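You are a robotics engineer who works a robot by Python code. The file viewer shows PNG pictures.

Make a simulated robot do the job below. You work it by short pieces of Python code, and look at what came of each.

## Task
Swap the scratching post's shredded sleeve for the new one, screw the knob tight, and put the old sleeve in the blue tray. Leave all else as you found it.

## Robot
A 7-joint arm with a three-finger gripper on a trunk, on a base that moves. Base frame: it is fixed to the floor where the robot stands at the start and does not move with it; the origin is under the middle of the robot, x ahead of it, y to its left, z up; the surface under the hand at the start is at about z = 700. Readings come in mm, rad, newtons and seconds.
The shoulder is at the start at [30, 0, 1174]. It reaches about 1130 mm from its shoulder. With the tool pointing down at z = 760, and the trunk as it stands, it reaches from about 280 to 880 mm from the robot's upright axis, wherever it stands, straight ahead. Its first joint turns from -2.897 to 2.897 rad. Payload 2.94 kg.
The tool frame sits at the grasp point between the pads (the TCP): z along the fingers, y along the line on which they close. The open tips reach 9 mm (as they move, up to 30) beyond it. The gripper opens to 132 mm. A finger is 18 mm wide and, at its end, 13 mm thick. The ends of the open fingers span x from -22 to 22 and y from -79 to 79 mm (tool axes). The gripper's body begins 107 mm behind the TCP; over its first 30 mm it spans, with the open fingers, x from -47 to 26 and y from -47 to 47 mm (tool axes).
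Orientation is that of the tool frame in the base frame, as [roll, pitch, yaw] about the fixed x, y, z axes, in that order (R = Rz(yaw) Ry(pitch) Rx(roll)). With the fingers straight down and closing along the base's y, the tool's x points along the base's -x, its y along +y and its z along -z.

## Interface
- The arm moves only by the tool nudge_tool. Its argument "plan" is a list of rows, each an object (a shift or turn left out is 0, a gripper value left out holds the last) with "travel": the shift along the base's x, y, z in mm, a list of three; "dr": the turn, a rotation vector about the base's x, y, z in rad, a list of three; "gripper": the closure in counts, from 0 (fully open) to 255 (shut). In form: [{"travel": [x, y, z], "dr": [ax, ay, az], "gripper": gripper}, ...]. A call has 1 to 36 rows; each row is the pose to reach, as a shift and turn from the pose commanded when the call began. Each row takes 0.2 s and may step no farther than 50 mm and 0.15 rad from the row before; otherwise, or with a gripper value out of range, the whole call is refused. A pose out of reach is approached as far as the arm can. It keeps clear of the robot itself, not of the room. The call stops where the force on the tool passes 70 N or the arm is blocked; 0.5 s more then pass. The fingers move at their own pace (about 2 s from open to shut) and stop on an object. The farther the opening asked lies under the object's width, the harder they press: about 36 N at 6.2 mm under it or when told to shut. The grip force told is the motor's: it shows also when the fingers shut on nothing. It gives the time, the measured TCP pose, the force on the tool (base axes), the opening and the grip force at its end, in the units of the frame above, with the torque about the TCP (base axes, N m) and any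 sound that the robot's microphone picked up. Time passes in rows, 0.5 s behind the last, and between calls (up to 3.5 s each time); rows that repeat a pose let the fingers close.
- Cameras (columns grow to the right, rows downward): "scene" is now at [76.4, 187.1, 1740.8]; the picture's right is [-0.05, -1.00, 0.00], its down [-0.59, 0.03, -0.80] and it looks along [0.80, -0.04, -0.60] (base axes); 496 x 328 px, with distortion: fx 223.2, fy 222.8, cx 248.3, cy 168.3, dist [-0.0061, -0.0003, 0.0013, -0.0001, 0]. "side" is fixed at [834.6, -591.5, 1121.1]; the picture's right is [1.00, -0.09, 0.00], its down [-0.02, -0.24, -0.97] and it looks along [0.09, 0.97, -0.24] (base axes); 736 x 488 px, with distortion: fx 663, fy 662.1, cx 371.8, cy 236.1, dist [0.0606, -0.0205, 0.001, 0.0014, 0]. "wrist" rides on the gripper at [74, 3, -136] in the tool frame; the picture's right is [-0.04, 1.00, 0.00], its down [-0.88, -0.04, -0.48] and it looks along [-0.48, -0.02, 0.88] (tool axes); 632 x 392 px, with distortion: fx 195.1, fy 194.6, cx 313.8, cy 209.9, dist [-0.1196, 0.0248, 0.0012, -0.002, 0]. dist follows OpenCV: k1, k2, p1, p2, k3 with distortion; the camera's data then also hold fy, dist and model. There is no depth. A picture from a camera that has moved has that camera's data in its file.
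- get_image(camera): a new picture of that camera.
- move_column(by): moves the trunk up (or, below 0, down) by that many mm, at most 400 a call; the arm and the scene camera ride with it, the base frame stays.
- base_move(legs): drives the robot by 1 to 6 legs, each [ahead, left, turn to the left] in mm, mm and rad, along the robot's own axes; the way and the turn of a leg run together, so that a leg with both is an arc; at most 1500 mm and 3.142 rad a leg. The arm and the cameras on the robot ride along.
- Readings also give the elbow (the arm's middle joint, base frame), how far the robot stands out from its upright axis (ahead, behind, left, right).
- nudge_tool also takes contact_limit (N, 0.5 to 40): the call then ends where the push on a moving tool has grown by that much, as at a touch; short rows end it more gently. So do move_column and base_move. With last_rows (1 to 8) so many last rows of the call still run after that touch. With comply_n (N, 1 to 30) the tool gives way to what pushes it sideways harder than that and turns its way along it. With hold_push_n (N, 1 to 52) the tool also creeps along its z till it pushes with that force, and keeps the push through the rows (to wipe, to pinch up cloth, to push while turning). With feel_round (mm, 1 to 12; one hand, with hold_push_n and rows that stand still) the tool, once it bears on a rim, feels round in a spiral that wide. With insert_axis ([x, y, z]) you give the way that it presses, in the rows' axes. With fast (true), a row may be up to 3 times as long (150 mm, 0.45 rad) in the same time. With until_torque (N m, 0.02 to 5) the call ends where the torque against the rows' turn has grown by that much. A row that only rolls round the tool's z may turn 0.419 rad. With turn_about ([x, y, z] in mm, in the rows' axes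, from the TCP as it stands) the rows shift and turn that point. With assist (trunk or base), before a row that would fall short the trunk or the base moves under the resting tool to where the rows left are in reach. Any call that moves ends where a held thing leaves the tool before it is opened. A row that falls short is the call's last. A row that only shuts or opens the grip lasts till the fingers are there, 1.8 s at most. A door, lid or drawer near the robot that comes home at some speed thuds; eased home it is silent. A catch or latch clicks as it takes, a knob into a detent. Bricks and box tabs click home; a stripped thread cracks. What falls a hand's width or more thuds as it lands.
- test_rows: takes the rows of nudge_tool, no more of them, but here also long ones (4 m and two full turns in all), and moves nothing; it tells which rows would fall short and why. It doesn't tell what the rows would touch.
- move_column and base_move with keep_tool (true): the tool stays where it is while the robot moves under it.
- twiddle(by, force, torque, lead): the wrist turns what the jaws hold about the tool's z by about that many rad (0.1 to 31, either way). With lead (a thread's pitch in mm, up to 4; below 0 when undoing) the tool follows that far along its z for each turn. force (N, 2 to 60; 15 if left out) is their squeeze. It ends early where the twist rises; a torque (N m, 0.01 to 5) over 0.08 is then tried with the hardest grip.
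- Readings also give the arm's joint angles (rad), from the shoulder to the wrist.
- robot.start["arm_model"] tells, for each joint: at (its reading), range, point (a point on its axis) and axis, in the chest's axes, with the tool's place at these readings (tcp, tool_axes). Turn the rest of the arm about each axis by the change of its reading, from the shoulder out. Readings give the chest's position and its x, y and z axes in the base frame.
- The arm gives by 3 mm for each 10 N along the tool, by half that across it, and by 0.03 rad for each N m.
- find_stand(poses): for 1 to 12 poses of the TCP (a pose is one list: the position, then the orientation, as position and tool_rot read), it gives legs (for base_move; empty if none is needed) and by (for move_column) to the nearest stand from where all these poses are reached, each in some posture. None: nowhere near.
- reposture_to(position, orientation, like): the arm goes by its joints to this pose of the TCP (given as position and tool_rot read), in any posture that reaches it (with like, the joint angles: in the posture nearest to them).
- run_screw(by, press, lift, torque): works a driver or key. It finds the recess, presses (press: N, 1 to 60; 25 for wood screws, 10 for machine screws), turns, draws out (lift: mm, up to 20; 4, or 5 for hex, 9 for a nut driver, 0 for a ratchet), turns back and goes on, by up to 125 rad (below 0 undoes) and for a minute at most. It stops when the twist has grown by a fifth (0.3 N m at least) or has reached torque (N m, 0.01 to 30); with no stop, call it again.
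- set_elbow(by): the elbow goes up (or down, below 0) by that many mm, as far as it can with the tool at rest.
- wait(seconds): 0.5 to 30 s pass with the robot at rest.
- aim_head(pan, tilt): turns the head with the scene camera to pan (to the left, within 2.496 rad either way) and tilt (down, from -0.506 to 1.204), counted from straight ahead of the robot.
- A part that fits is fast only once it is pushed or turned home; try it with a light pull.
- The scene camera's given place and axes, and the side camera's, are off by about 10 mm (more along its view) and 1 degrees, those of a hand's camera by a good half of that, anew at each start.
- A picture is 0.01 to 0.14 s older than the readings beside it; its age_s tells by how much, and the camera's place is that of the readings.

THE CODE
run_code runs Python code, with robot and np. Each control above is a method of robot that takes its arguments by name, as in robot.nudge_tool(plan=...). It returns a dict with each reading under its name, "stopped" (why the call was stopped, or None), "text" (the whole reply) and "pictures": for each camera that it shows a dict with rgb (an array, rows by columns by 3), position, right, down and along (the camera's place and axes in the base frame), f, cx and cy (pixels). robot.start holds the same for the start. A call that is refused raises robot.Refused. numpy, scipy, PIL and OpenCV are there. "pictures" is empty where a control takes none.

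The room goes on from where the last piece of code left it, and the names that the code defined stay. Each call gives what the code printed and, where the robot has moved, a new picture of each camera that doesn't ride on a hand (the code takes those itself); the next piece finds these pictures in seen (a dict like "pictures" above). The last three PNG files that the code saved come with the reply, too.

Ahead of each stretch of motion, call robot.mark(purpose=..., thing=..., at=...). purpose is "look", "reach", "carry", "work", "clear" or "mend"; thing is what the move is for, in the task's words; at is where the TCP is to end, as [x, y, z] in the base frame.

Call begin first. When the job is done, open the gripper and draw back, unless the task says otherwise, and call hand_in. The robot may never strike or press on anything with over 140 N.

Request:
begin()

```text
The code runs in /workdir/runs/start0.
time: 0.0
position: [545.3, 26.3, 1075.3]
tool_rot: [-3.139, -0.002, 3.141]
ft_force: [-0.1, 0.7, -0.7]
wrist_torque: [-0.03, 0.0, -0.02]
opening: 131.9
grasp_force: 0.0
joint angles: [-0.047, 0.091, 0.408, 1.751, 0.0, 0.89, 0.047]
elbow: [193.1, 7.7, 1574.6]
trunk travel left (down, up): [-238.0, 302.0]
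robot x, y, heading: [-1.7, -0.1, 0.002]
stands out: [599.0, 270.0, 274.0, 270.0]
chest position: [4.3, 0.6, 1174.4]
chest axes: [[1.0, 0.0, -0.004], [0.0, 1.0, -0.0011], [0.004, 0.0011, 1.0]]
head pan, tilt: [-0.049, 0.634]
at 0 s; pictures: scene, side
```

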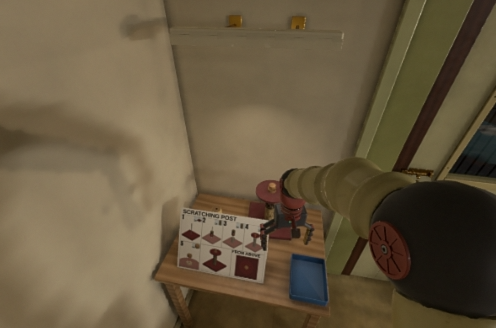

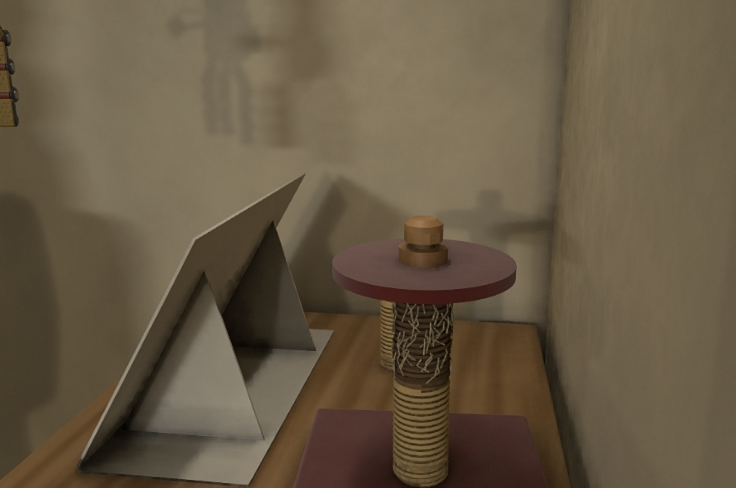

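```python
from PIL import Image
import cv2
def save(p,name,scale=1,crop=None):
    a=p['rgb'] if isinstance(p,dict) else p
    if crop: a=a[crop[1]:crop[3],crop[0]:crop[2]]
    im=Image.fromarray(np.ascontiguousarray(a).astype(np.uint8))
    im=im.resize((int(im.width*scale),int(im.height*scale)),Image.BICUBIC)
    im.save(name)
print(robot.start.keys())
r=robot.get_image(camera='wrist'); print(r.keys()); print(r['text'])
w0=r['pictures']['wrist']
print({k:v for k,v in w0.items() if k!='rgb'})
s0=robot.start['pictures']['scene']; d0=robot.start['pictures']['side']
print({k:v for k,v in s0.items() if k!='rgb'})
print({k:v for k,v in d0.items() if k!='rgb'})
save(w0,'w.png',2)
save(s0,'s.png',6,(150,165,345,325))
print(robot.start['arm_model'])
```

```text
dict_keys(['stopped', 'text', 'time', 'position', 'tool_rot', 'ft_force', 'wrist_torque', 'opening', 'grasp_force', 'joint angles', 'elbow', 'trunk travel left (down, up)', 'robot x, y, heading', 'stands out', 'chest position', 'chest axes', 'head pan, tilt', 'pictures', 'arm_model'])
dict_keys(['stopped', 'text', 'taken', 'pictures'])
taken
{'position': array([ 471.9,   29.6, 1210.8]), 'right': array([ 0.045 ,  0.999 , -0.0027]), 'down': array([ 0.8796, -0.0383,  0.474 ]), 'along': array([ 0.4734, -0.0237, -0.8805]), 'f': 195.1, 'cx': 313.8, 'cy': 209.9, 'fy': 194.6, 'dist': array([-0.1196,  0.0248,  0.0012, -0.002 ,  0.    ]), 'model': 'radial', 'age_s': 0.052}
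{'position': array([  76.4,  187.1, 1740.8]), 'right': array([-0.0488, -0.9988,  0.0013]), 'down': array([-0.5944,  0.028 , -0.8037]), 'along': array([ 0.8027, -0.04  , -0.5951]), 'f': 223.2, 'cx': 248.3, 'cy': 168.3, 'fy': 222.8, 'dist': array([-0.0061, -0.0003,  0.0013, -0.0001,  0.    ]), 'model': 'radial', 'age_s': 0.052}
{'position': array([ 834.6, -591.5, 1121.1]), 'right': array([ 0.9955, -0.0947,  0.    ]), 'down': array([-0.0232, -0.2438, -0.9695]), 'along': array([ 0.0918,  0.9652, -0.2449]), 'f': 663.0, 'cx': 371.8, 'cy': 236.1, 'fy': 662.1, 'dist': array([ 0.0606, -0.0205,  0.001 ,  0.0014,  0.    ]), 'model': 'radial', 'age_s': 0.031}
{'at': [-0.048, 0.09023, 0.40753, 1.75074, -0.00017, 0.89012, 0.04782], 'range': [[-2.86234, 2.86234], [-1.46608, 2.05949], [-0.45379, 1.65806], [0.03491, 2.56563], [-2.86234, 2.86234], [-2.00713, 2.00713], [-3.00197, 3.00197]], 'point': [[26.0, -1.1, -176.8], [25.3, -1.3, 1.2], [44.5, -0.6, 224.0], [186.9, 6.1, 401.1], [315.9, 12.3, 351.2], [535.0, 23.0, 176.1], [535.5, 23.0, 106.1]], 'axis': [[0.004, 0.0011, -1.0], [-0.0479, 0.9989, 0.0009], [-0.0479, 0.9989, 0.0009], [-0.0479, 0.9989, 0.0009], [0.7806, 0.038, -0.6239], [-0.048, 0.9988, 0.0008], [0.0069, 0.0012, -1.0]], 'slides': [False, False, False, False, False, False, False], 'tcp': [536.9, 23.3, -91.9], 'tool_axes': [[-1.0, -0.0001, -0.0069], [-0.0001, 1.0, 0.0012], [0.0069, 0.0012, -1.0]]}
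at 0 s; pictures: w.png, s.png
```

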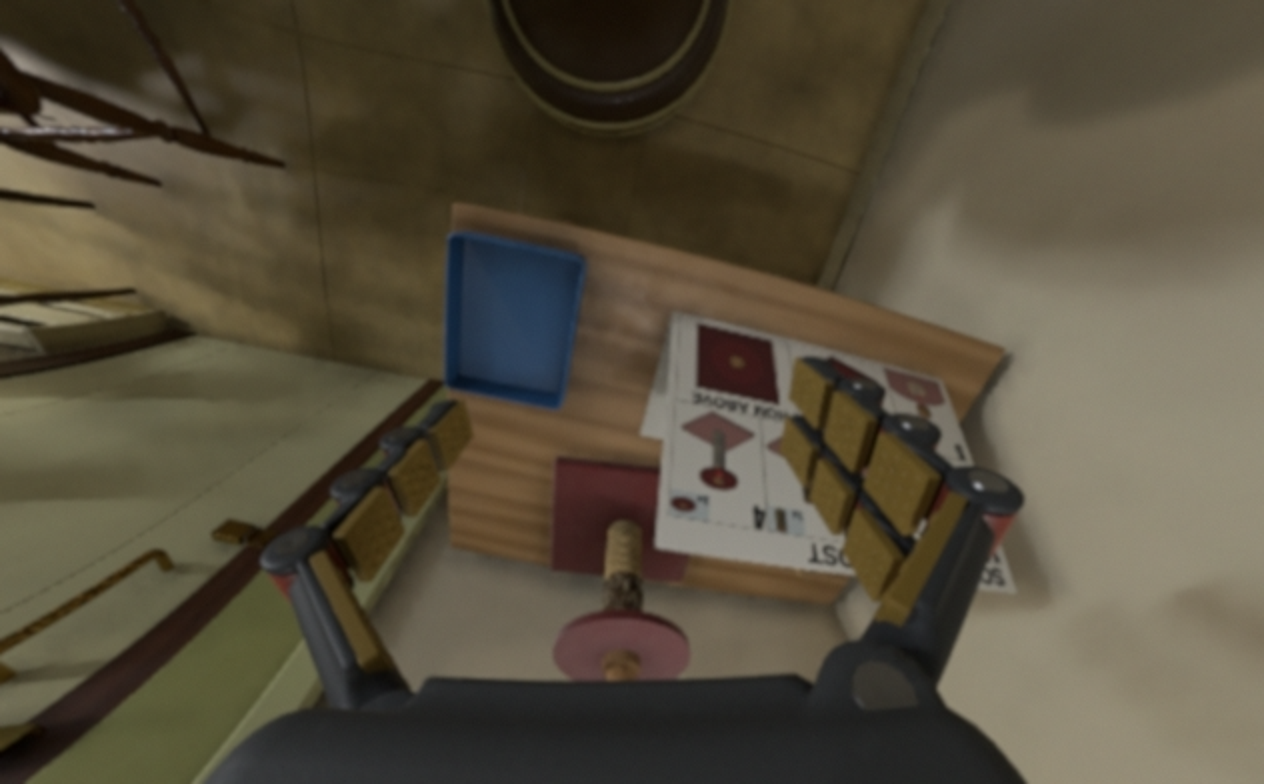

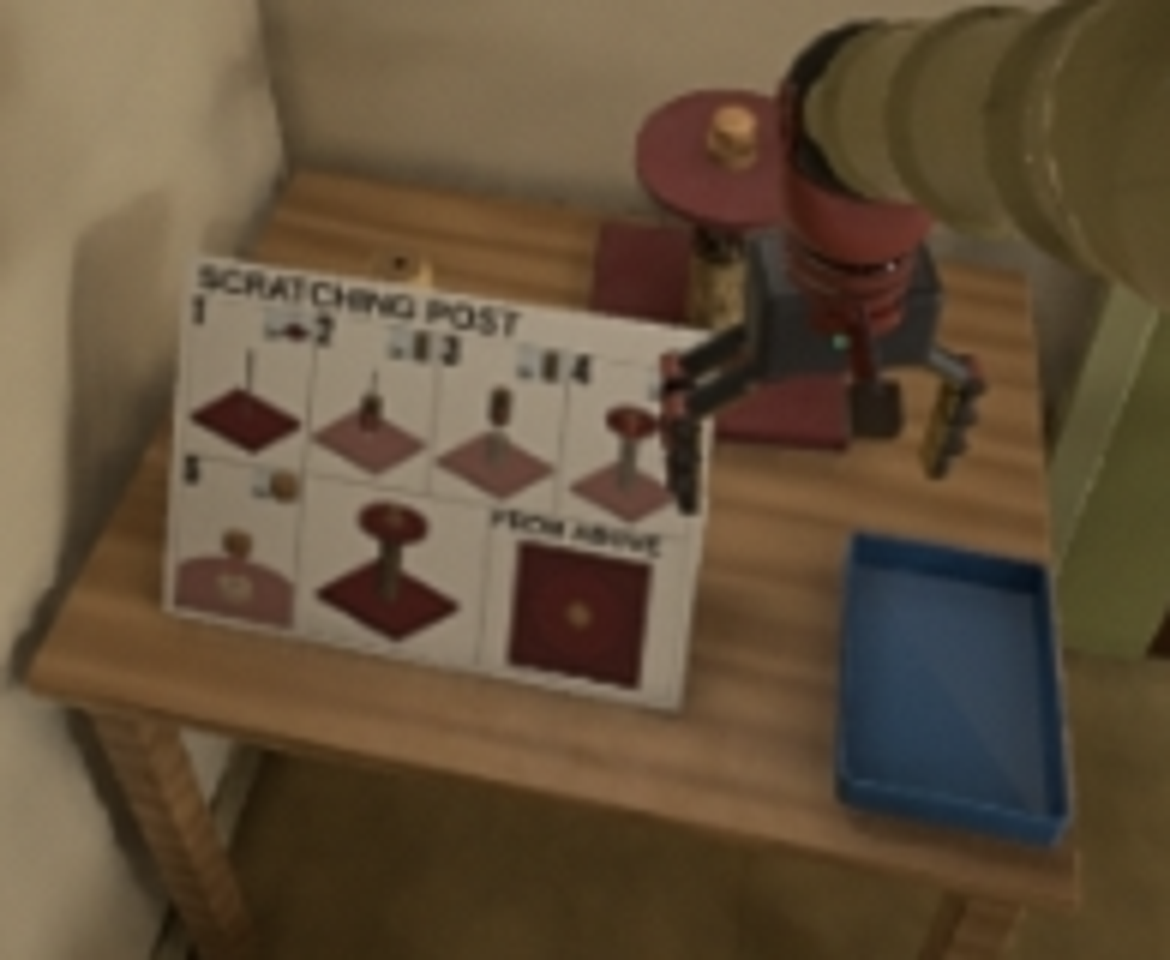

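```python
def grab(cam,n=6):
    ps=[robot.get_image(camera=cam)['pictures'][cam] for _ in range(n)]
    p=dict(ps[-1]); p['rgb']=np.clip(np.mean([q['rgb'].astype(float) for q in ps],0)+.5,0,255).astype(np.uint8)
    return p
def ray(p,u,v):
    K=np.array([[p['f'],0,p['cx']],[0,p['fy'],p['cy']],[0,0,1]])
    x=cv2.undistortPointsIter(np.array([[[u,v]]],float),K,np.array(p['dist'],float),None,None,(3,100,1e-9))[0,0]
    d=x[0]*np.array(p['right'])+x[1]*np.array(p['down'])+np.array(p['along'])
    return np.array(p['position'],float),d/np.linalg.norm(d)
def atz(p,u,v,z):
    o,d=ray(p,u,v); return o+d*(z-o[2])/d[2]
def proj(p,X):
    X=np.atleast_2d(np.array(X,float))-p['position']
    c=np.stack([X@p['right'],X@p['down'],X@p['along']],1)
    K=np.array([[p['f'],0,p['cx']],[0,p['fy'],p['cy']],[0,0,1]])
    return cv2.projectPoints(c,np.zeros(3),np.zeros(3),K,np.array(p['dist'],float))[0][:,0]
def tri(*obs):
    A=np.zeros((3,3));b=np.zeros(3);R=[]
    for p,u,v in obs:
        o,d=ray(p,u,v);M=np.eye(3)-np.outer(d,d);A+=M;b+=M@o;R.append((o,M))
    X=np.linalg.solve(A,b)
    return X.round(1),[round(float(np.linalg.norm(M@(X-o))),1) for o,M in R]
from PIL import ImageDraw
def view(p,name,crop,scale,step=10,gain=1.3,pts=None):
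    a=np.clip(p['rgb'][crop[1]:crop[3],crop[0]:crop[2]].astype(float)*gain,0,255).astype(np.uint8)
    im=Image.fromarray(a); im=im.resize((im.width*scale,im.height*scale),Image.BICUBIC)
    dr=ImageDraw.Draw(im)
    for u in range((crop[0]+step-1)//step*step,crop[2],step):
        x=(u-crop[0]+.5)*scale; dr.line([x,0,x,8],fill=(0,255,255)); dr.text((x+2,8),str(u),fill=(0,255,255))
    for v in range((crop[1]+step-1)//step*step,crop[3],step):
        y=(v-crop[1]+.5)*scale; dr.line([0,y,8,y],fill=(0,255,255)); dr.text((10,y-5),str(v),fill=(0,255,255))
    if pts is not None:
        for u,v in pts:
            x=(u-crop[0]+.5)*scale;y=(v-crop[1]+.5)*scale
            dr.ellipse([x-1.2,y-1.2,x+1.2,y+1.2],fill=(0,255,0))
    im.save(name)
s0=grab('scene');d0=grab('side');w0=grab('wrist')
view(d0,'d.png',(280,190,570,488),4,20)
view(w0,'w.png',(210,90,520,350),4,20)
view(s0,'s.png',(170,170,310,295),8,10)
```

```text
at 0 s; pictures: d.png, w.png, s.png
```

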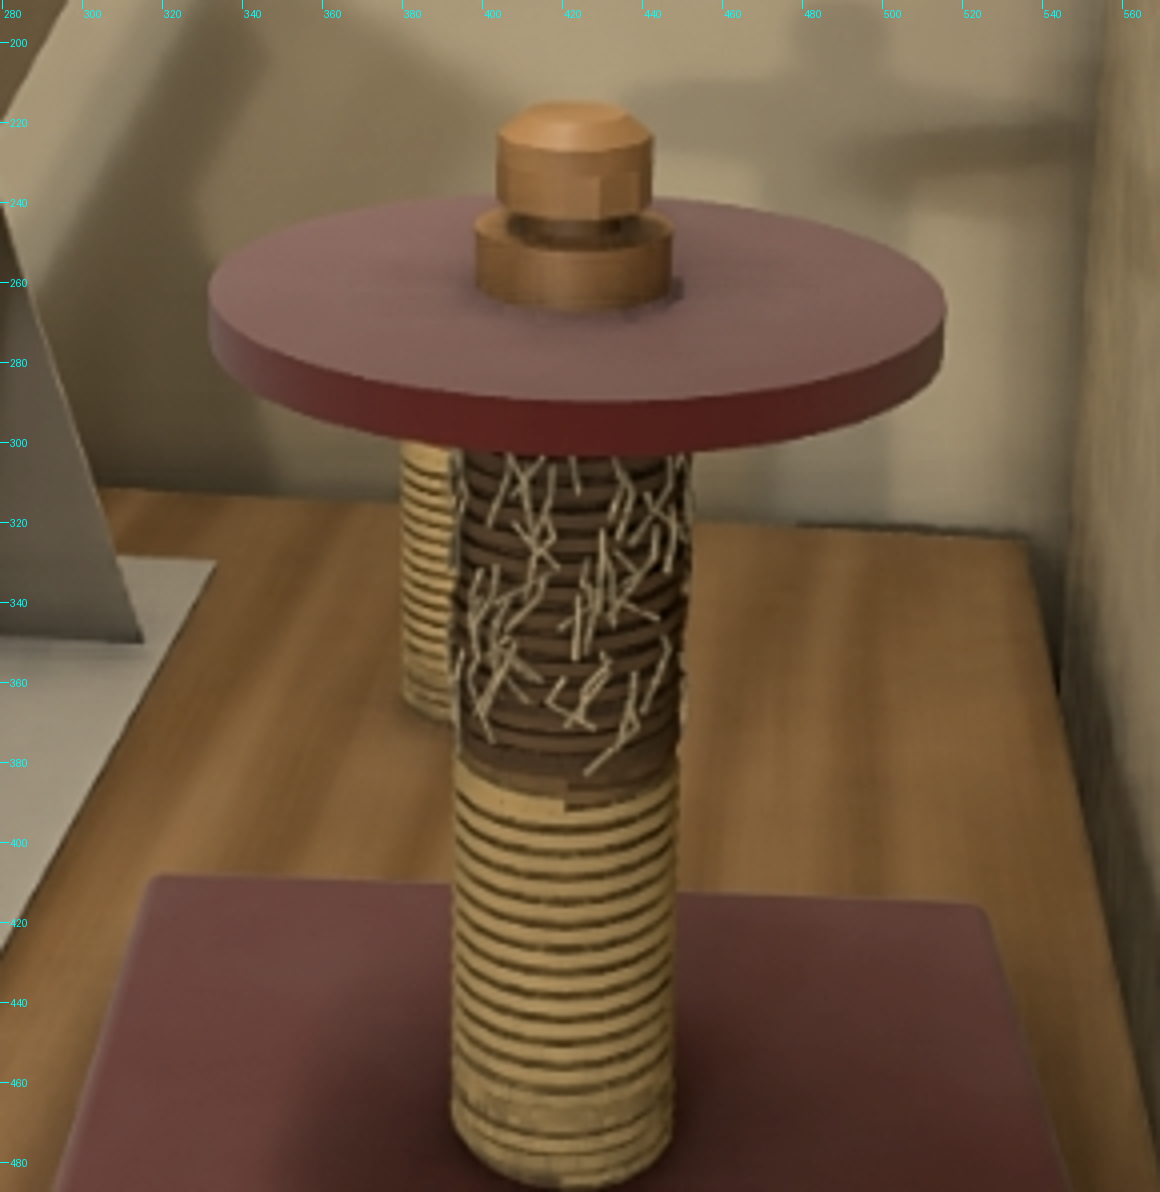

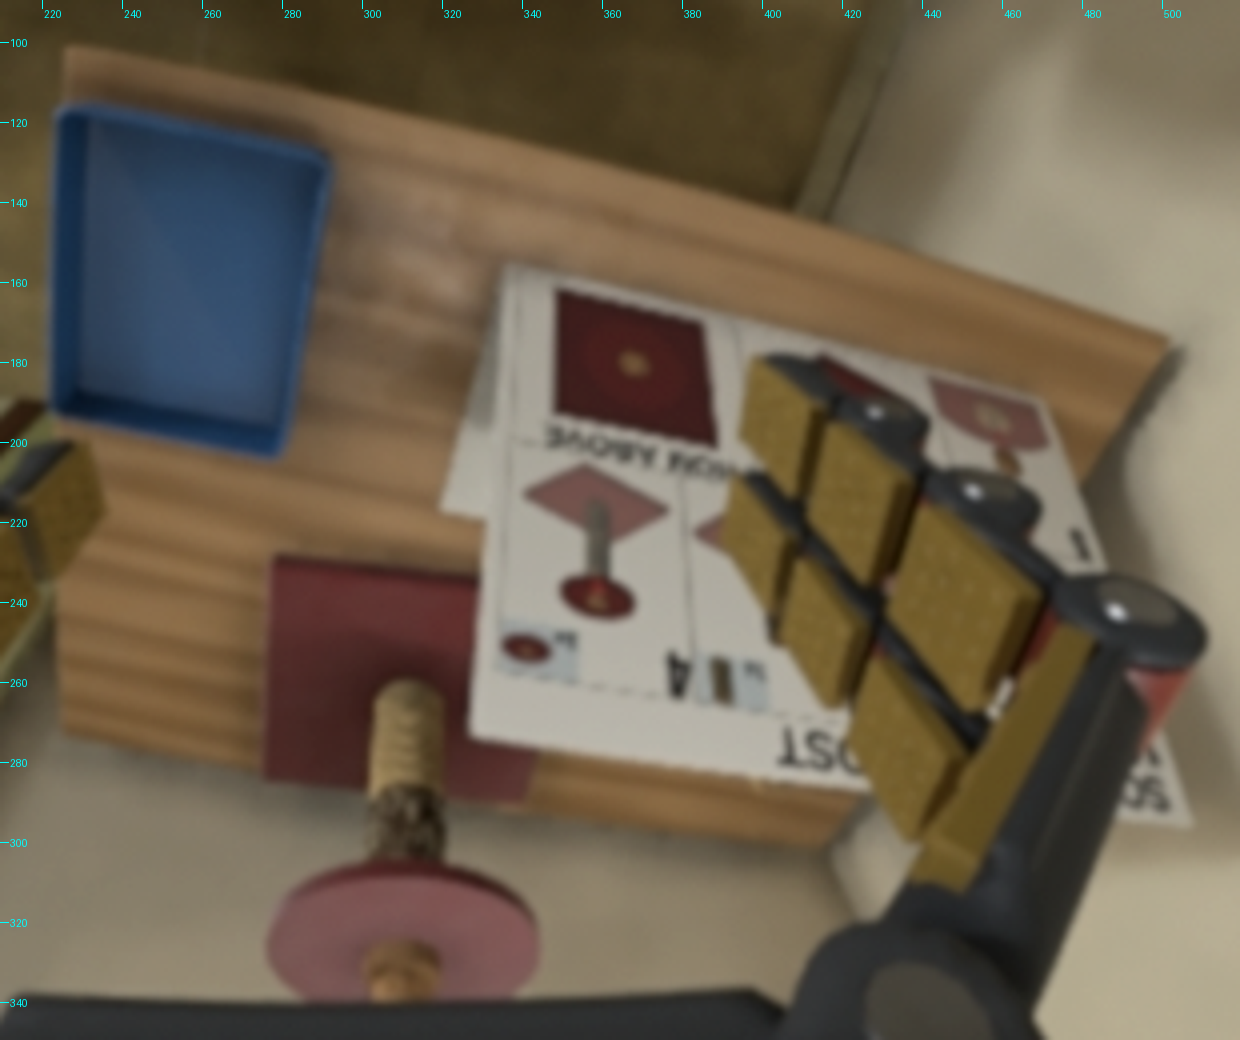

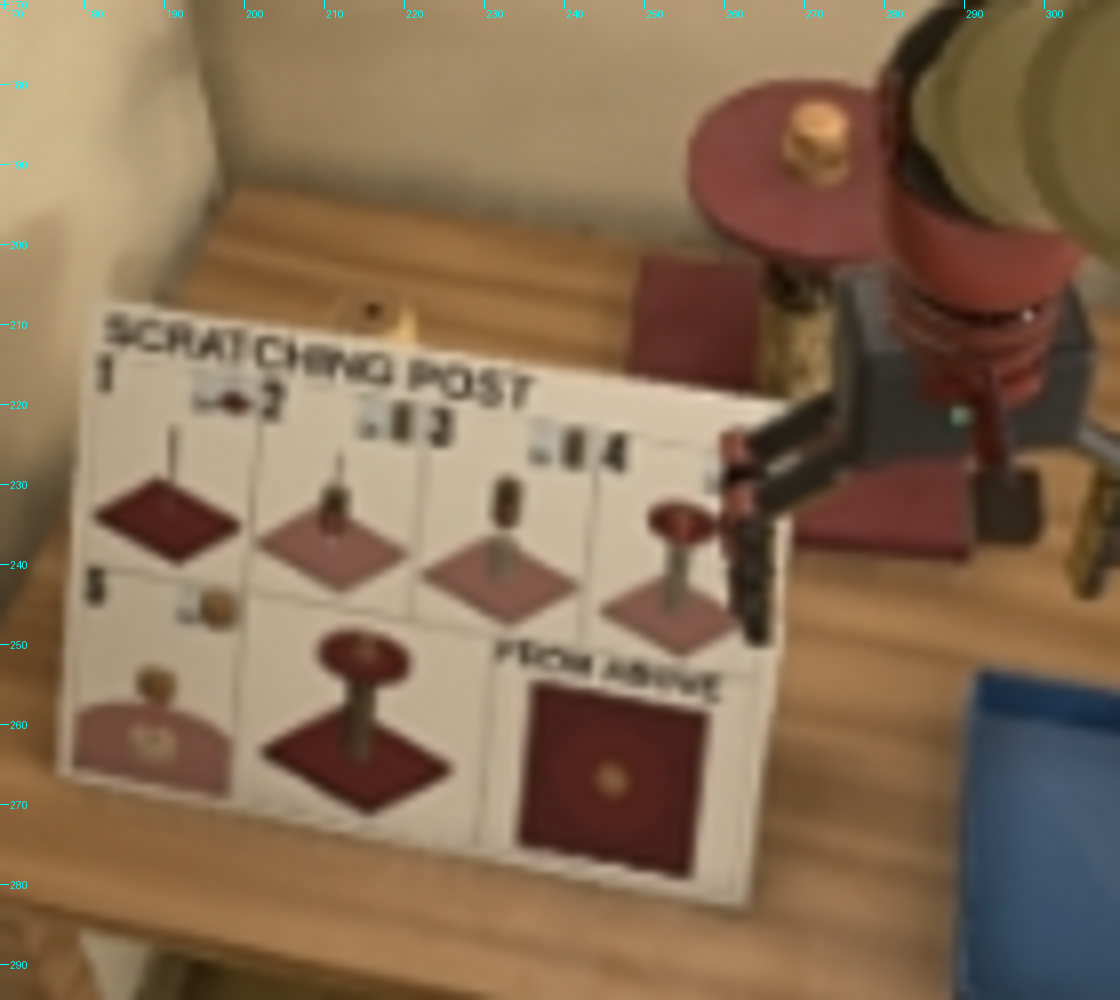

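```python
print('knob top',tri((d0,423,218),(s0,272,184.5)))
print('platform',tri((d0,423.5,262),(s0,271,190),(w0,310.3,326)), tri((d0,423.5,262),(w0,310.3,326)))
print('card TR',tri((d0,195,238),(w0,326.7,273),(s0,269,219.7)))
print('card TL',tri((d0,304,174),(w0,507,295),(s0,181,207)))
print('card BR',tri((d0,79,467),(w0,335.5,155.5),(s0,263,282)))
print('card back R',tri((d0,248,484),(w0,319.5,216.5)))
print('card back L',atz(d0,333,330,700))
print('base FL',tri((d0,525,416),(w0,341,290),(s0,249.5,201.5)))
print('base NR',tri((w0,278,231),(s0,290.5,237)))
print('table FL',tri((d0,536,324),(w0,414,301),(s0,198.5,192.5)))
for n,(u,v) in dict(NR=(226,101),NL=(502,174),FL=(414,301),FR=(225,273)).items(): print('table',n,atz(w0,u,v,700).round())
for n,(u,v) in dict(NR=(329,309),NL=(155,276),FL=(198.5,192.5),FR=(321,210)).items(): print('table s',n,atz(s0,u,v,700).round())
for (u,v),(a,b) in zip([(223,116),(292,128),(280,203),(221,192)],[(328,301),(289.5,294),(291.5,253.5),(324.5,258.5)]): print('tray',tri((w0,u,v),(s0,a,b)))
for n,(u,v) in dict(NR=(278,231),FR=(275,284),FL=(341,290)).items(): print('base',n,atz(w0,u,v,718).round())
print('base NL',atz(d0,317,408,718))
for z in (800,810,820): print('new sleeve',atz(s0,216,208,z).round())
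print(atz(d0,380,362,700))
```

```text
knob top (array([944.2,  20.8, 984.9]), [3.2, 3.2])
platform (array([944.9,  11.4, 942.4]), [3.4, 13.3, 12.4]) (array([ 9.391e+02, -1.000e-01,  9.437e+02]), [1.2, 1.2])
card TR (array([728.8,  50. , 964.2]), [7.0, 10.2, 12.6])
card TL (array([834.3, 460.5, 960.9]), [8.2, 12.4, 8.7])
card BR (array([585.4,  84.7, 700.9]), [6.4, 5.3, 8.8])
card back R (array([766.3,  31. , 701.6]), [2.6, 2.6])
card back L [868.00160845 440.10618052 700.        ]
base FL (array([1092.4,  116.7,  714.9]), [5.3, 12.0, 13.0])
base NR (array([636.8, -23.9, 967.2]), [8.6, 8.6])
table FL (array([1226.4,  457.2,  689.4]), [6.6, 19.5, 15.7])
table NR [ 440. -181.  700.]
table NL [647. 589. 700.]
table FL [1211.  427.  700.]
table FR [1002. -330.  700.]
table s NR [ 463. -176.  700.]
table s NL [643. 601. 700.]
table s FL [1219.  471.  700.]
table s FR [1020. -316.  700.]
tray (array([ 472.2, -165.3,  758.7]), [4.1, 4.1])
tray (array([511.6, -17.1, 742.9]), [5.6, 5.6])
tray (array([691.3, -62. , 759.6]), [6.9, 6.9])
tray (array([ 630.8, -189.5,  808.5]), [1.9, 1.9])
base NR [806. -96. 718.]
base FR [1043. -141.  718.]
base FL [1087.  104.  718.]
base NL [837.6927495  148.99720663 718.        ]
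new sleeve [973. 327. 800.]
new sleeve [964. 325. 810.]
new sleeve [954. 324. 820.]
[932.45476443 309.94086437 700.        ]
at 0 s; pictures: none, as the robot has not moved
```

```python
D=[np.pi,0,np.pi]
poses=[[940,0,1000]+D,[940,0,1130]+D,[960,315,790]+D,[960,315,1120]+D,[770,-190,740]+D,[580,-110,800]+D]
print(robot.find_stand(poses=poses)['text'])
# shelf
for u,v in [(170,30),(343,35),(170,42),(343,46)]:
    o,d=ray(s0,u,v); n=np.array([.964,-.266,0])
    print([(o+d*(w-o@n)/(d@n)).round() for w in (1065,900)])
view(s0,'s.png',(100,0,420,120),4,20)
view(w0,'w.png',(200,0,440,130),4,20,gain=2.2)
for z in (0,100,200,300,400): print(z,atz(w0,305,68,z).round(),atz(w0,305,45,z).round())
```

```text
legs: [[300.0, 150.0, 0.0]]
by: 0.0
[array([1235.,  474., 1650.]), array([1052.,  428., 1664.])]
[array([1043., -223., 1647.]), array([ 890., -158., 1662.])]
[array([1238.,  484., 1603.]), array([1054.,  437., 1625.])]
[array([1041., -231., 1610.]), array([ 888., -165., 1630.])]
0 [263. -10.   0.] [155.  -3.   0.]
100 [280.  -7. 100.] [181.  -0. 100.]
200 [297.  -3. 200.] [207.   2. 200.]
300 [315.  -0. 300.] [233.   5. 300.]
400 [332.   3. 400.] [259.   8. 400.]
at 0 s; pictures: scene, side, s.png, w.png
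```

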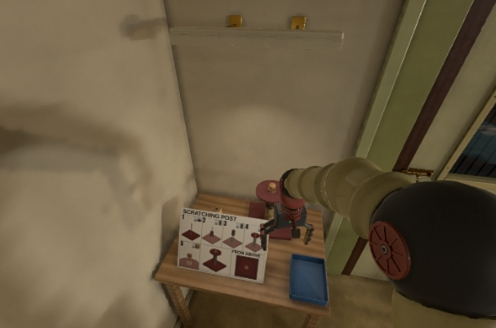

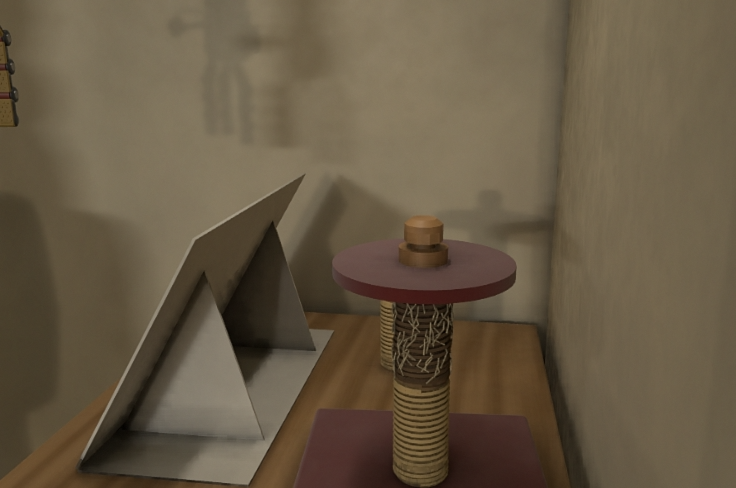

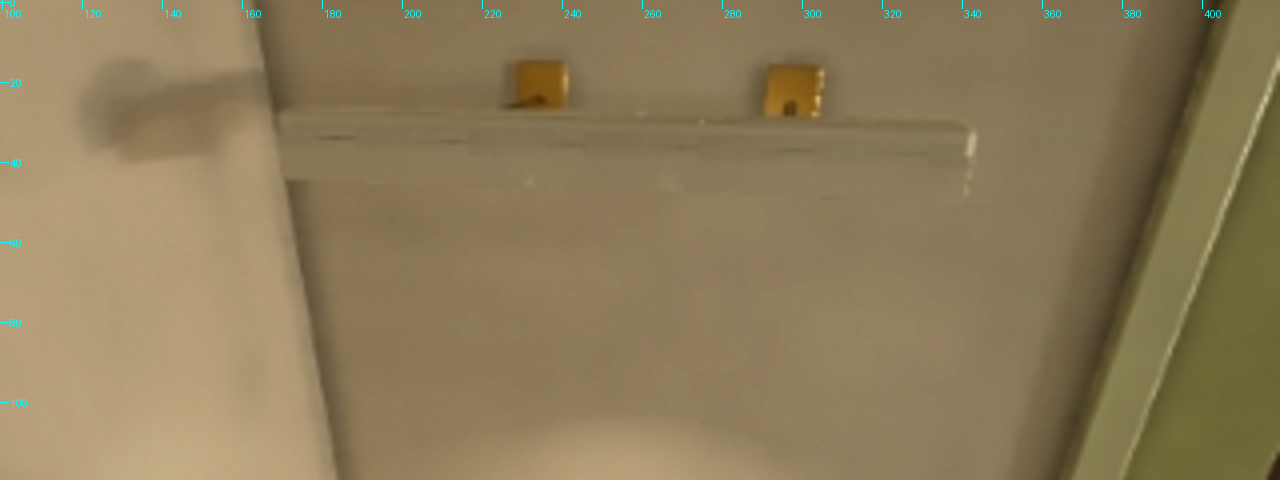

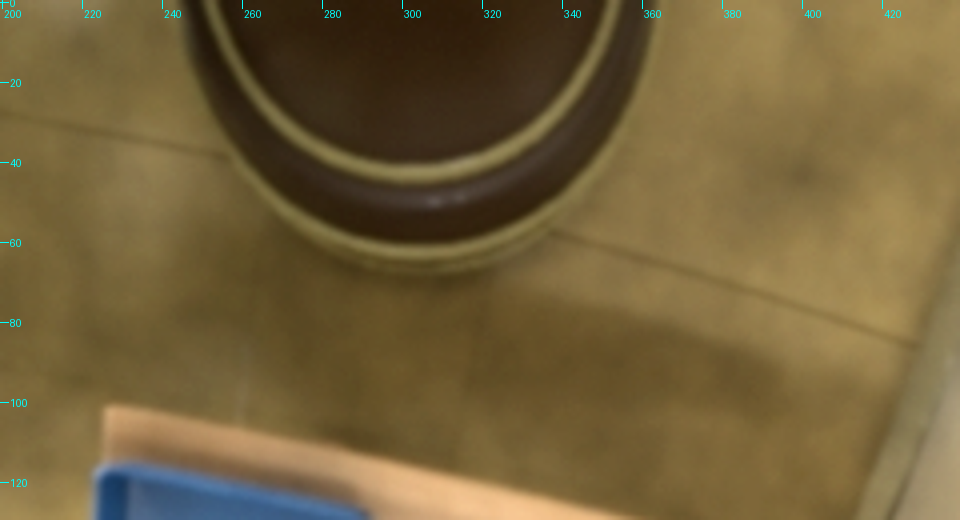

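```python
p0=np.array(robot.start['position'])
for off in ([230,130,0],[200,100,0]):
    pl=[dict(travel=list(np.array(p[:3])-off-p0)) for p in poses]
    print(off,robot.test_rows(plan=pl)['text'])
    print(robot.find_stand(poses=[list(np.array(p[:3])-off)+D for p in poses])['text'])
view(d0,'d.png',(0,0,80,150),6,20)
print(proj(d0,[[545.3+22,26.3+66,1075.3-9],[545.3+22,26.3+79,1075.3-9]]))
```

```text
[230, 130, 0] every row is in reach
legs: [[75.0, 0.0, 0.0]]
by: 0.0
[200, 100, 0] every row is in reach
legs: [[75.0, 75.0, 0.0]]
by: 0.0
[[ 29.29730692 125.19324885]
 [ 34.65538334 124.11683482]]
at 0 s; pictures: scene, side, d.png
```

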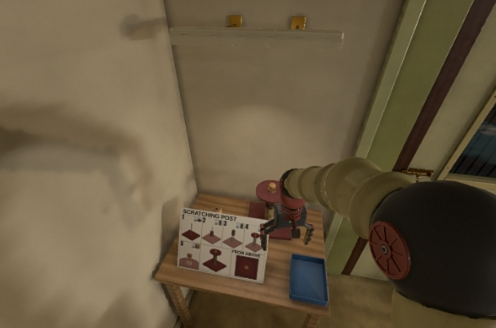

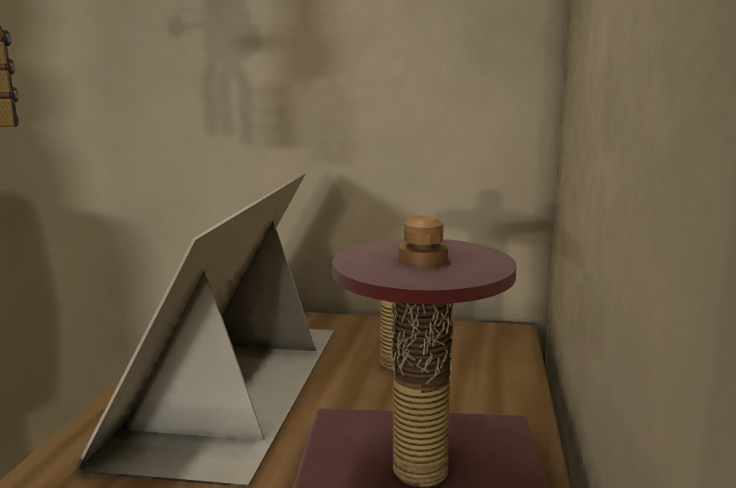

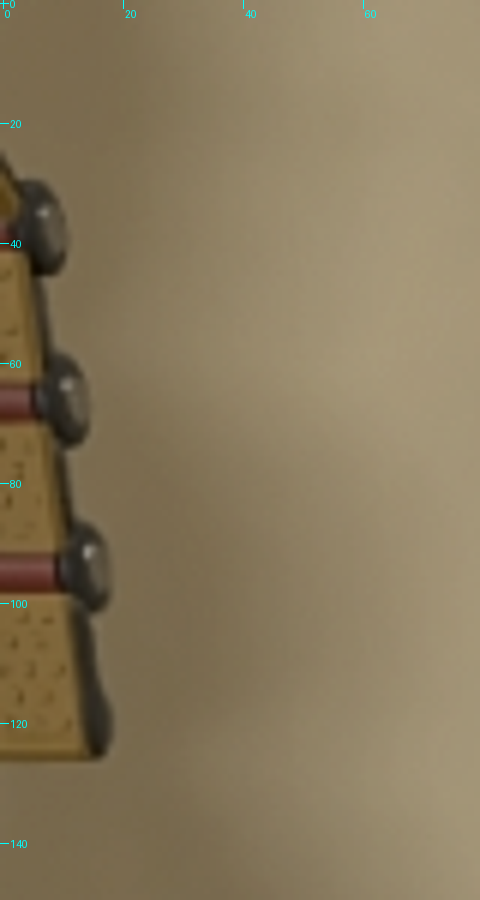

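```python
from scipy.spatial.transform import Rotation as Rot
robot.mark(purpose='reach',thing='knob',at=[785,176,1075])
r=robot.base_move(legs=[[240,150,0]]); print(r['text'])
last=r
obs=[dict(r=robot.start,w=w0,d=d0,s=s0)]
def snap(n=5):
    o=dict(r=last,w=grab('wrist',n),d=grab('side',n),s=grab('scene',n)); obs.append(o); return o
o=snap()
save(o['w'],'w.png',2)
view(o['s'],'s.png',(160,170,400,328),5,20)
```

```text
time: 2.6
position: [784.8, 172.2, 1077.6]
tool_rot: [-3.141, -0.001, 3.135]
ft_force: [0.2, 0.3, 1.0]
wrist_torque: [0.02, -0.02, -0.04]
opening: 131.9
grasp_force: 0.1
joint angles: [-0.047, 0.087, 0.407, 1.754, -0.002, 0.892, 0.047]
elbow: [431.4, 160.2, 1572.5]
trunk travel left (down, up): [-238.0, 302.0]
robot x, y, heading: [243.9, 152.2, -0.003]
stands out: [597.0, 287.0, 273.0, 270.0]
chest position: [244.3, 152.1, 1172.8]
chest axes: [[1.0, -0.0059, -0.0035], [0.0059, 1.0, -0.0008], [0.0035, 0.0007, 1.0]]
head pan, tilt: [-0.049, 0.634]
at 3 s; pictures: scene, side, w.png, s.png
```

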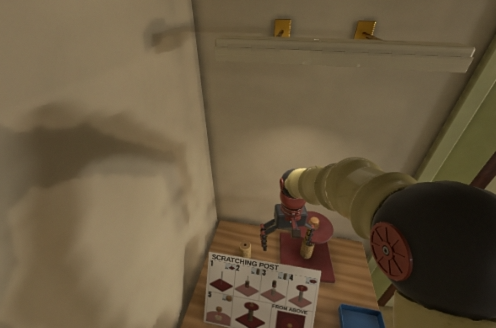

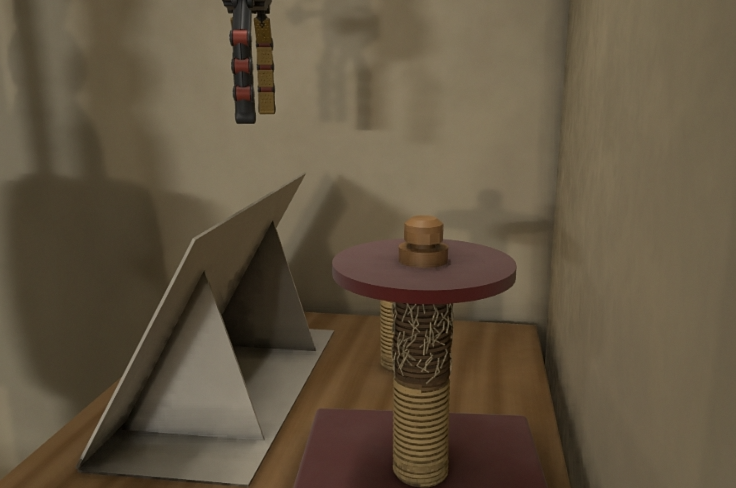

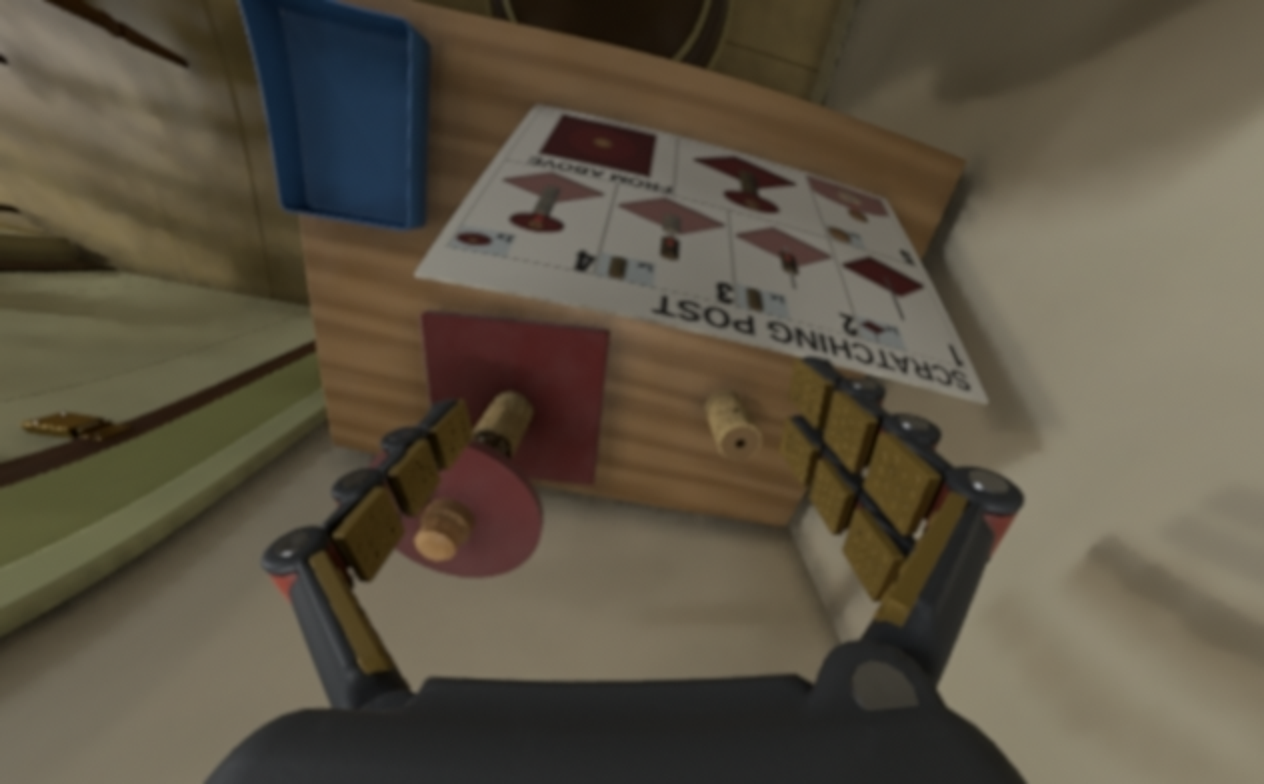

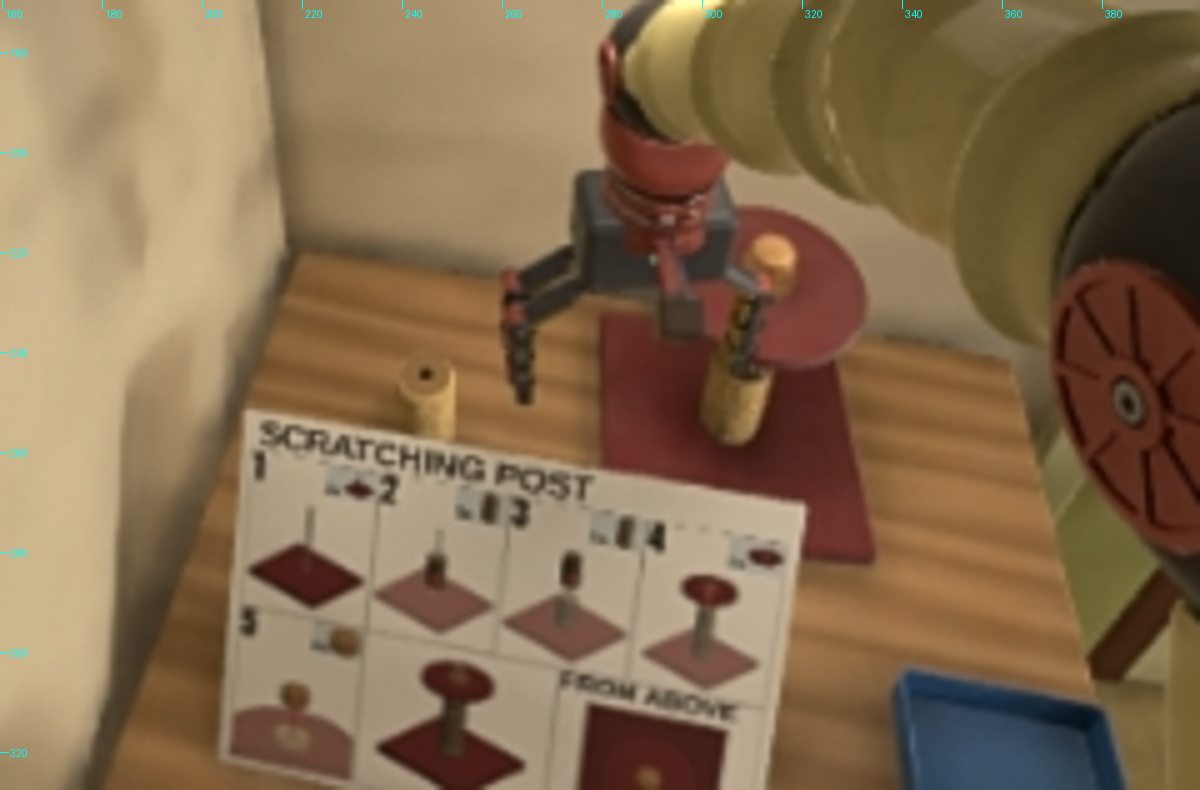

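```python
o=obs[1]
view(o['d'],'d.png',(210,0,300,135),8,10)
view(o['w'],'w.png',(140,120,400,300),5,10)
print(proj(o['d'],[[784.8,172.2-79,1068.6],[784.8+22,172.2+66,1068.6]]))
print(o['w']['position'])
```

```text
[[258.18833928 122.17188429]
 [284.80061395 112.80462664]]
[ 710.5  176.8 1212.4]
at 3 s; pictures: d.png, w.png
```

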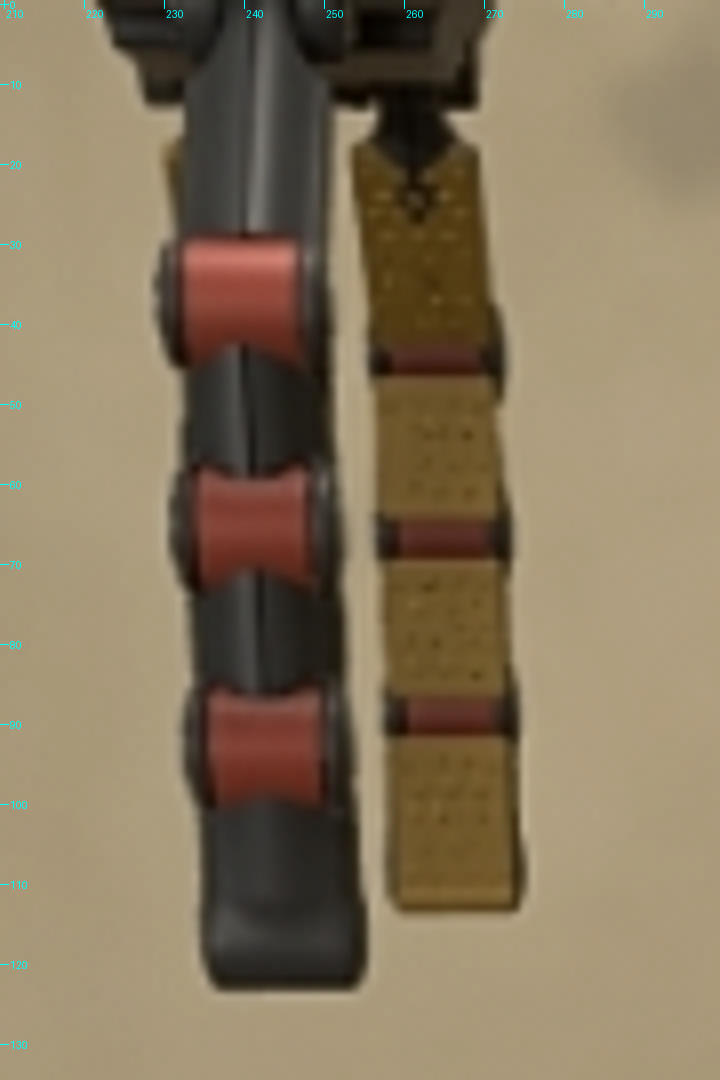

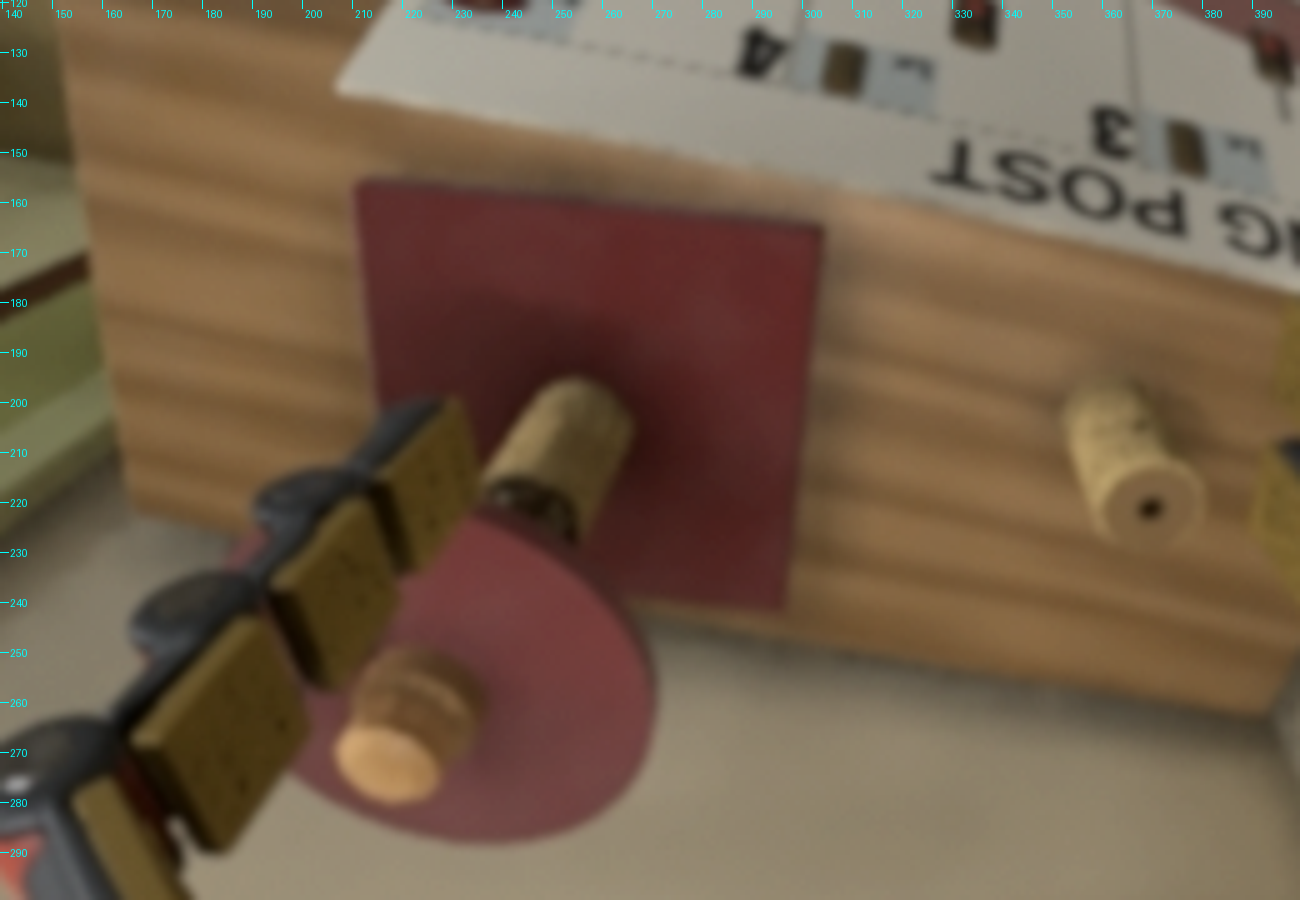

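```python
from scipy.optimize import least_squares
def corr(p,c):
    q=dict(p); B=np.stack([p['right'],p['down'],p['along']],1)
    q['position']=p['position']+B@c[:3]
    B2=B@Rot.from_rotvec(c[3:]).as_matrix()
    q['right'],q['down'],q['along']=B2.T
    return q
def T(r,x): return np.array(r['position'])+Rot.from_euler('xyz',r['tool_rot']).apply(x)
F={ 'cTR':[(0,'d',195,238),(0,'w',326.7,273),(1,'w',206.3,137.8),(1,'s',320.5,270.5)],
 'cTL':[(0,'d',304,174),(0,'w',507.5,295.7),(0,'s',181,207),(1,'w',493.5,201),(1,'s',208.7,251)],
 'cBR':[(0,'d',79,467),(0,'w',335.5,155.5),(0,'s',263,282),(1,'w',268,52)],
 'bFL':[(0,'d',525.5,416),(0,'w',341,290),(0,'s',249.5,201.5),(1,'w',296.7,242),(1,'s',279.7,232.3)],
 'bNL':[(0,'d',317,408),(1,'w',304,165.3)],
 'bNR':[(0,'w',277.7,231.5),(1,'w',210.3,156),(0,'s',290.5,237),(1,'s',334.5,280.5)],
 'tFL':[(0,'d',536,324),(0,'w',414,301),(0,'s',198.5,192.5),(1,'w',393,262.5),(1,'s',219.5,220)],
 'tFR':[(0,'w',225,273),(1,'w',165.5,222),(1,'s',361.5,241.5)],
 'knob':[(0,'d',423,217.5),(0,'s',272,184.5),(1,'w',216.3,273),(1,'s',314,219.8)],
 'new':[(0,'s',216,208),(1,'s',244.6,244.2),(1,'w',369.5,221.3)],
 'plat':[(0,'d',423.5,262),(0,'w',310.3,326)],
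}
# tool-fixed features: (obs, cam, tool xyz, u, v)
G=[(0,'d',[-22,66,9],15.5,126),(1,'d',[0,-77,9],245.2,123),(1,'d',[-13,66,9],266.4,113.3)]
def BA(show=True):
    names=list(F)
    X0=[tri(*[(obs[i][c],u,v) for i,c,u,v in F[n]])[0] for n in names]
    def res(x):
        C=dict(d=x[:6],w=x[6:12],s=x[12:18]); out=[]
        for k,n in enumerate(names):
            for i,c,u,v in F[n]: out+=list((proj(corr(obs[i][c],C[c]),x[18+3*k:21+3*k])[0]-[u,v])/(0.8 if c=='d' else 0.6))
        for i,c,t,u,v in G: out+=list((proj(corr(obs[i][c],C[c]),T(obs[i]['r'],t))[0]-[u,v])/1.0)
        out+=list(x[:3]/10)+list(x[3:6]/.015)+list(x[6:9]/5)+list(x[9:12]/.009)+list(x[12:15]/10)+list(x[15:18]/.015)
        return np.array(out)
    s=least_squares(res,np.r_[np.zeros(18),np.ravel(X0)],x_scale='jac',loss='soft_l1')
    x=s.x; C=dict(d=x[:6],w=x[6:12],s=x[12:18]); P={n:x[18+3*k:21+3*k] for k,n in enumerate(names)}
    if show:
        for c in C: print(c,C[c][:3].round(1),np.degrees(C[c][3:]).round(2))
        for n in names: print(n,P[n].round(1),[tuple((proj(corr(obs[i][c],C[c]),P[n])[0]-[u,v]).round(1).tolist()) for i,c,u,v in F[n]])
        print([tuple((proj(corr(obs[i][c],C[c]),T(obs[i]['r'],t))[0]-[u,v]).round(1).tolist()) for i,c,t,u,v in G])
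    return C,P
np.set_printoptions(suppress=True)
C,P=BA()
```

```text
d [9.4 3.2 0.1] [0.24 0.23 0.31]
w [ 0.1 -2.   1.9] [-0.9  -0.42 -0.56]
s [ 0.9 -4.7 12. ] [-0.1   1.04  0.18]
cTR [736.8  38.1 963.8] [(0.3, -0.1), (-0.3, 0.0), (0.2, -0.4), (0.1, -0.3)]
cTL [840.9 446.8 963.4] [(0.2, -0.7), (-0.2, -0.2), (-0.2, -0.1), (-0.1, -0.1), (-0.2, 0.2)]
cBR [593.5  76.3 705.1] [(-0.2, 0.1), (0.9, 0.4), (-0.3, 0.3), (-0.5, 0.1)]
bFL [1094.3  100.3  721.3] [(0.3, -0.4), (-0.4, -0.3), (0.3, 0.5), (0.1, -0.5), (-0.3, -0.2)]
bNL [849.2 140.1 723.1] [(-0.0, 0.0), (0.0, 0.0)]
bNR [809.9 -98.8 728.1] [(0.4, -0.1), (-0.4, 0.2), (0.2, 0.6), (-0.3, -0.2)]
tFL [1224.8  435.9  698.8] [(-0.3, 0.4), (1.3, 0.1), (0.6, 0.1), (-0.3, 0.2), (-0.2, -0.6)]
tFR [1019.5 -339.2  701.4] [(-0.1, -0.0), (-0.0, -0.0), (-0.1, -0.1)]
knob [950.2  -1.1 986.7] [(-0.2, 0.1), (0.2, 0.1), (0.2, 0.1), (0.3, -0.3)]
new [973.5 299.4 803.7] [(0.3, 0.3), (0.0, -0.1), (0.1, 0.1)]
plat [951.2  -1.4 943.6] [(-0.1, 0.3), (0.1, 0.5)]
[(-0.1, 0.6), (-0.0, -0.8), (0.3, 0.3)]
at 3 s; pictures: none, as the robot has not moved
```

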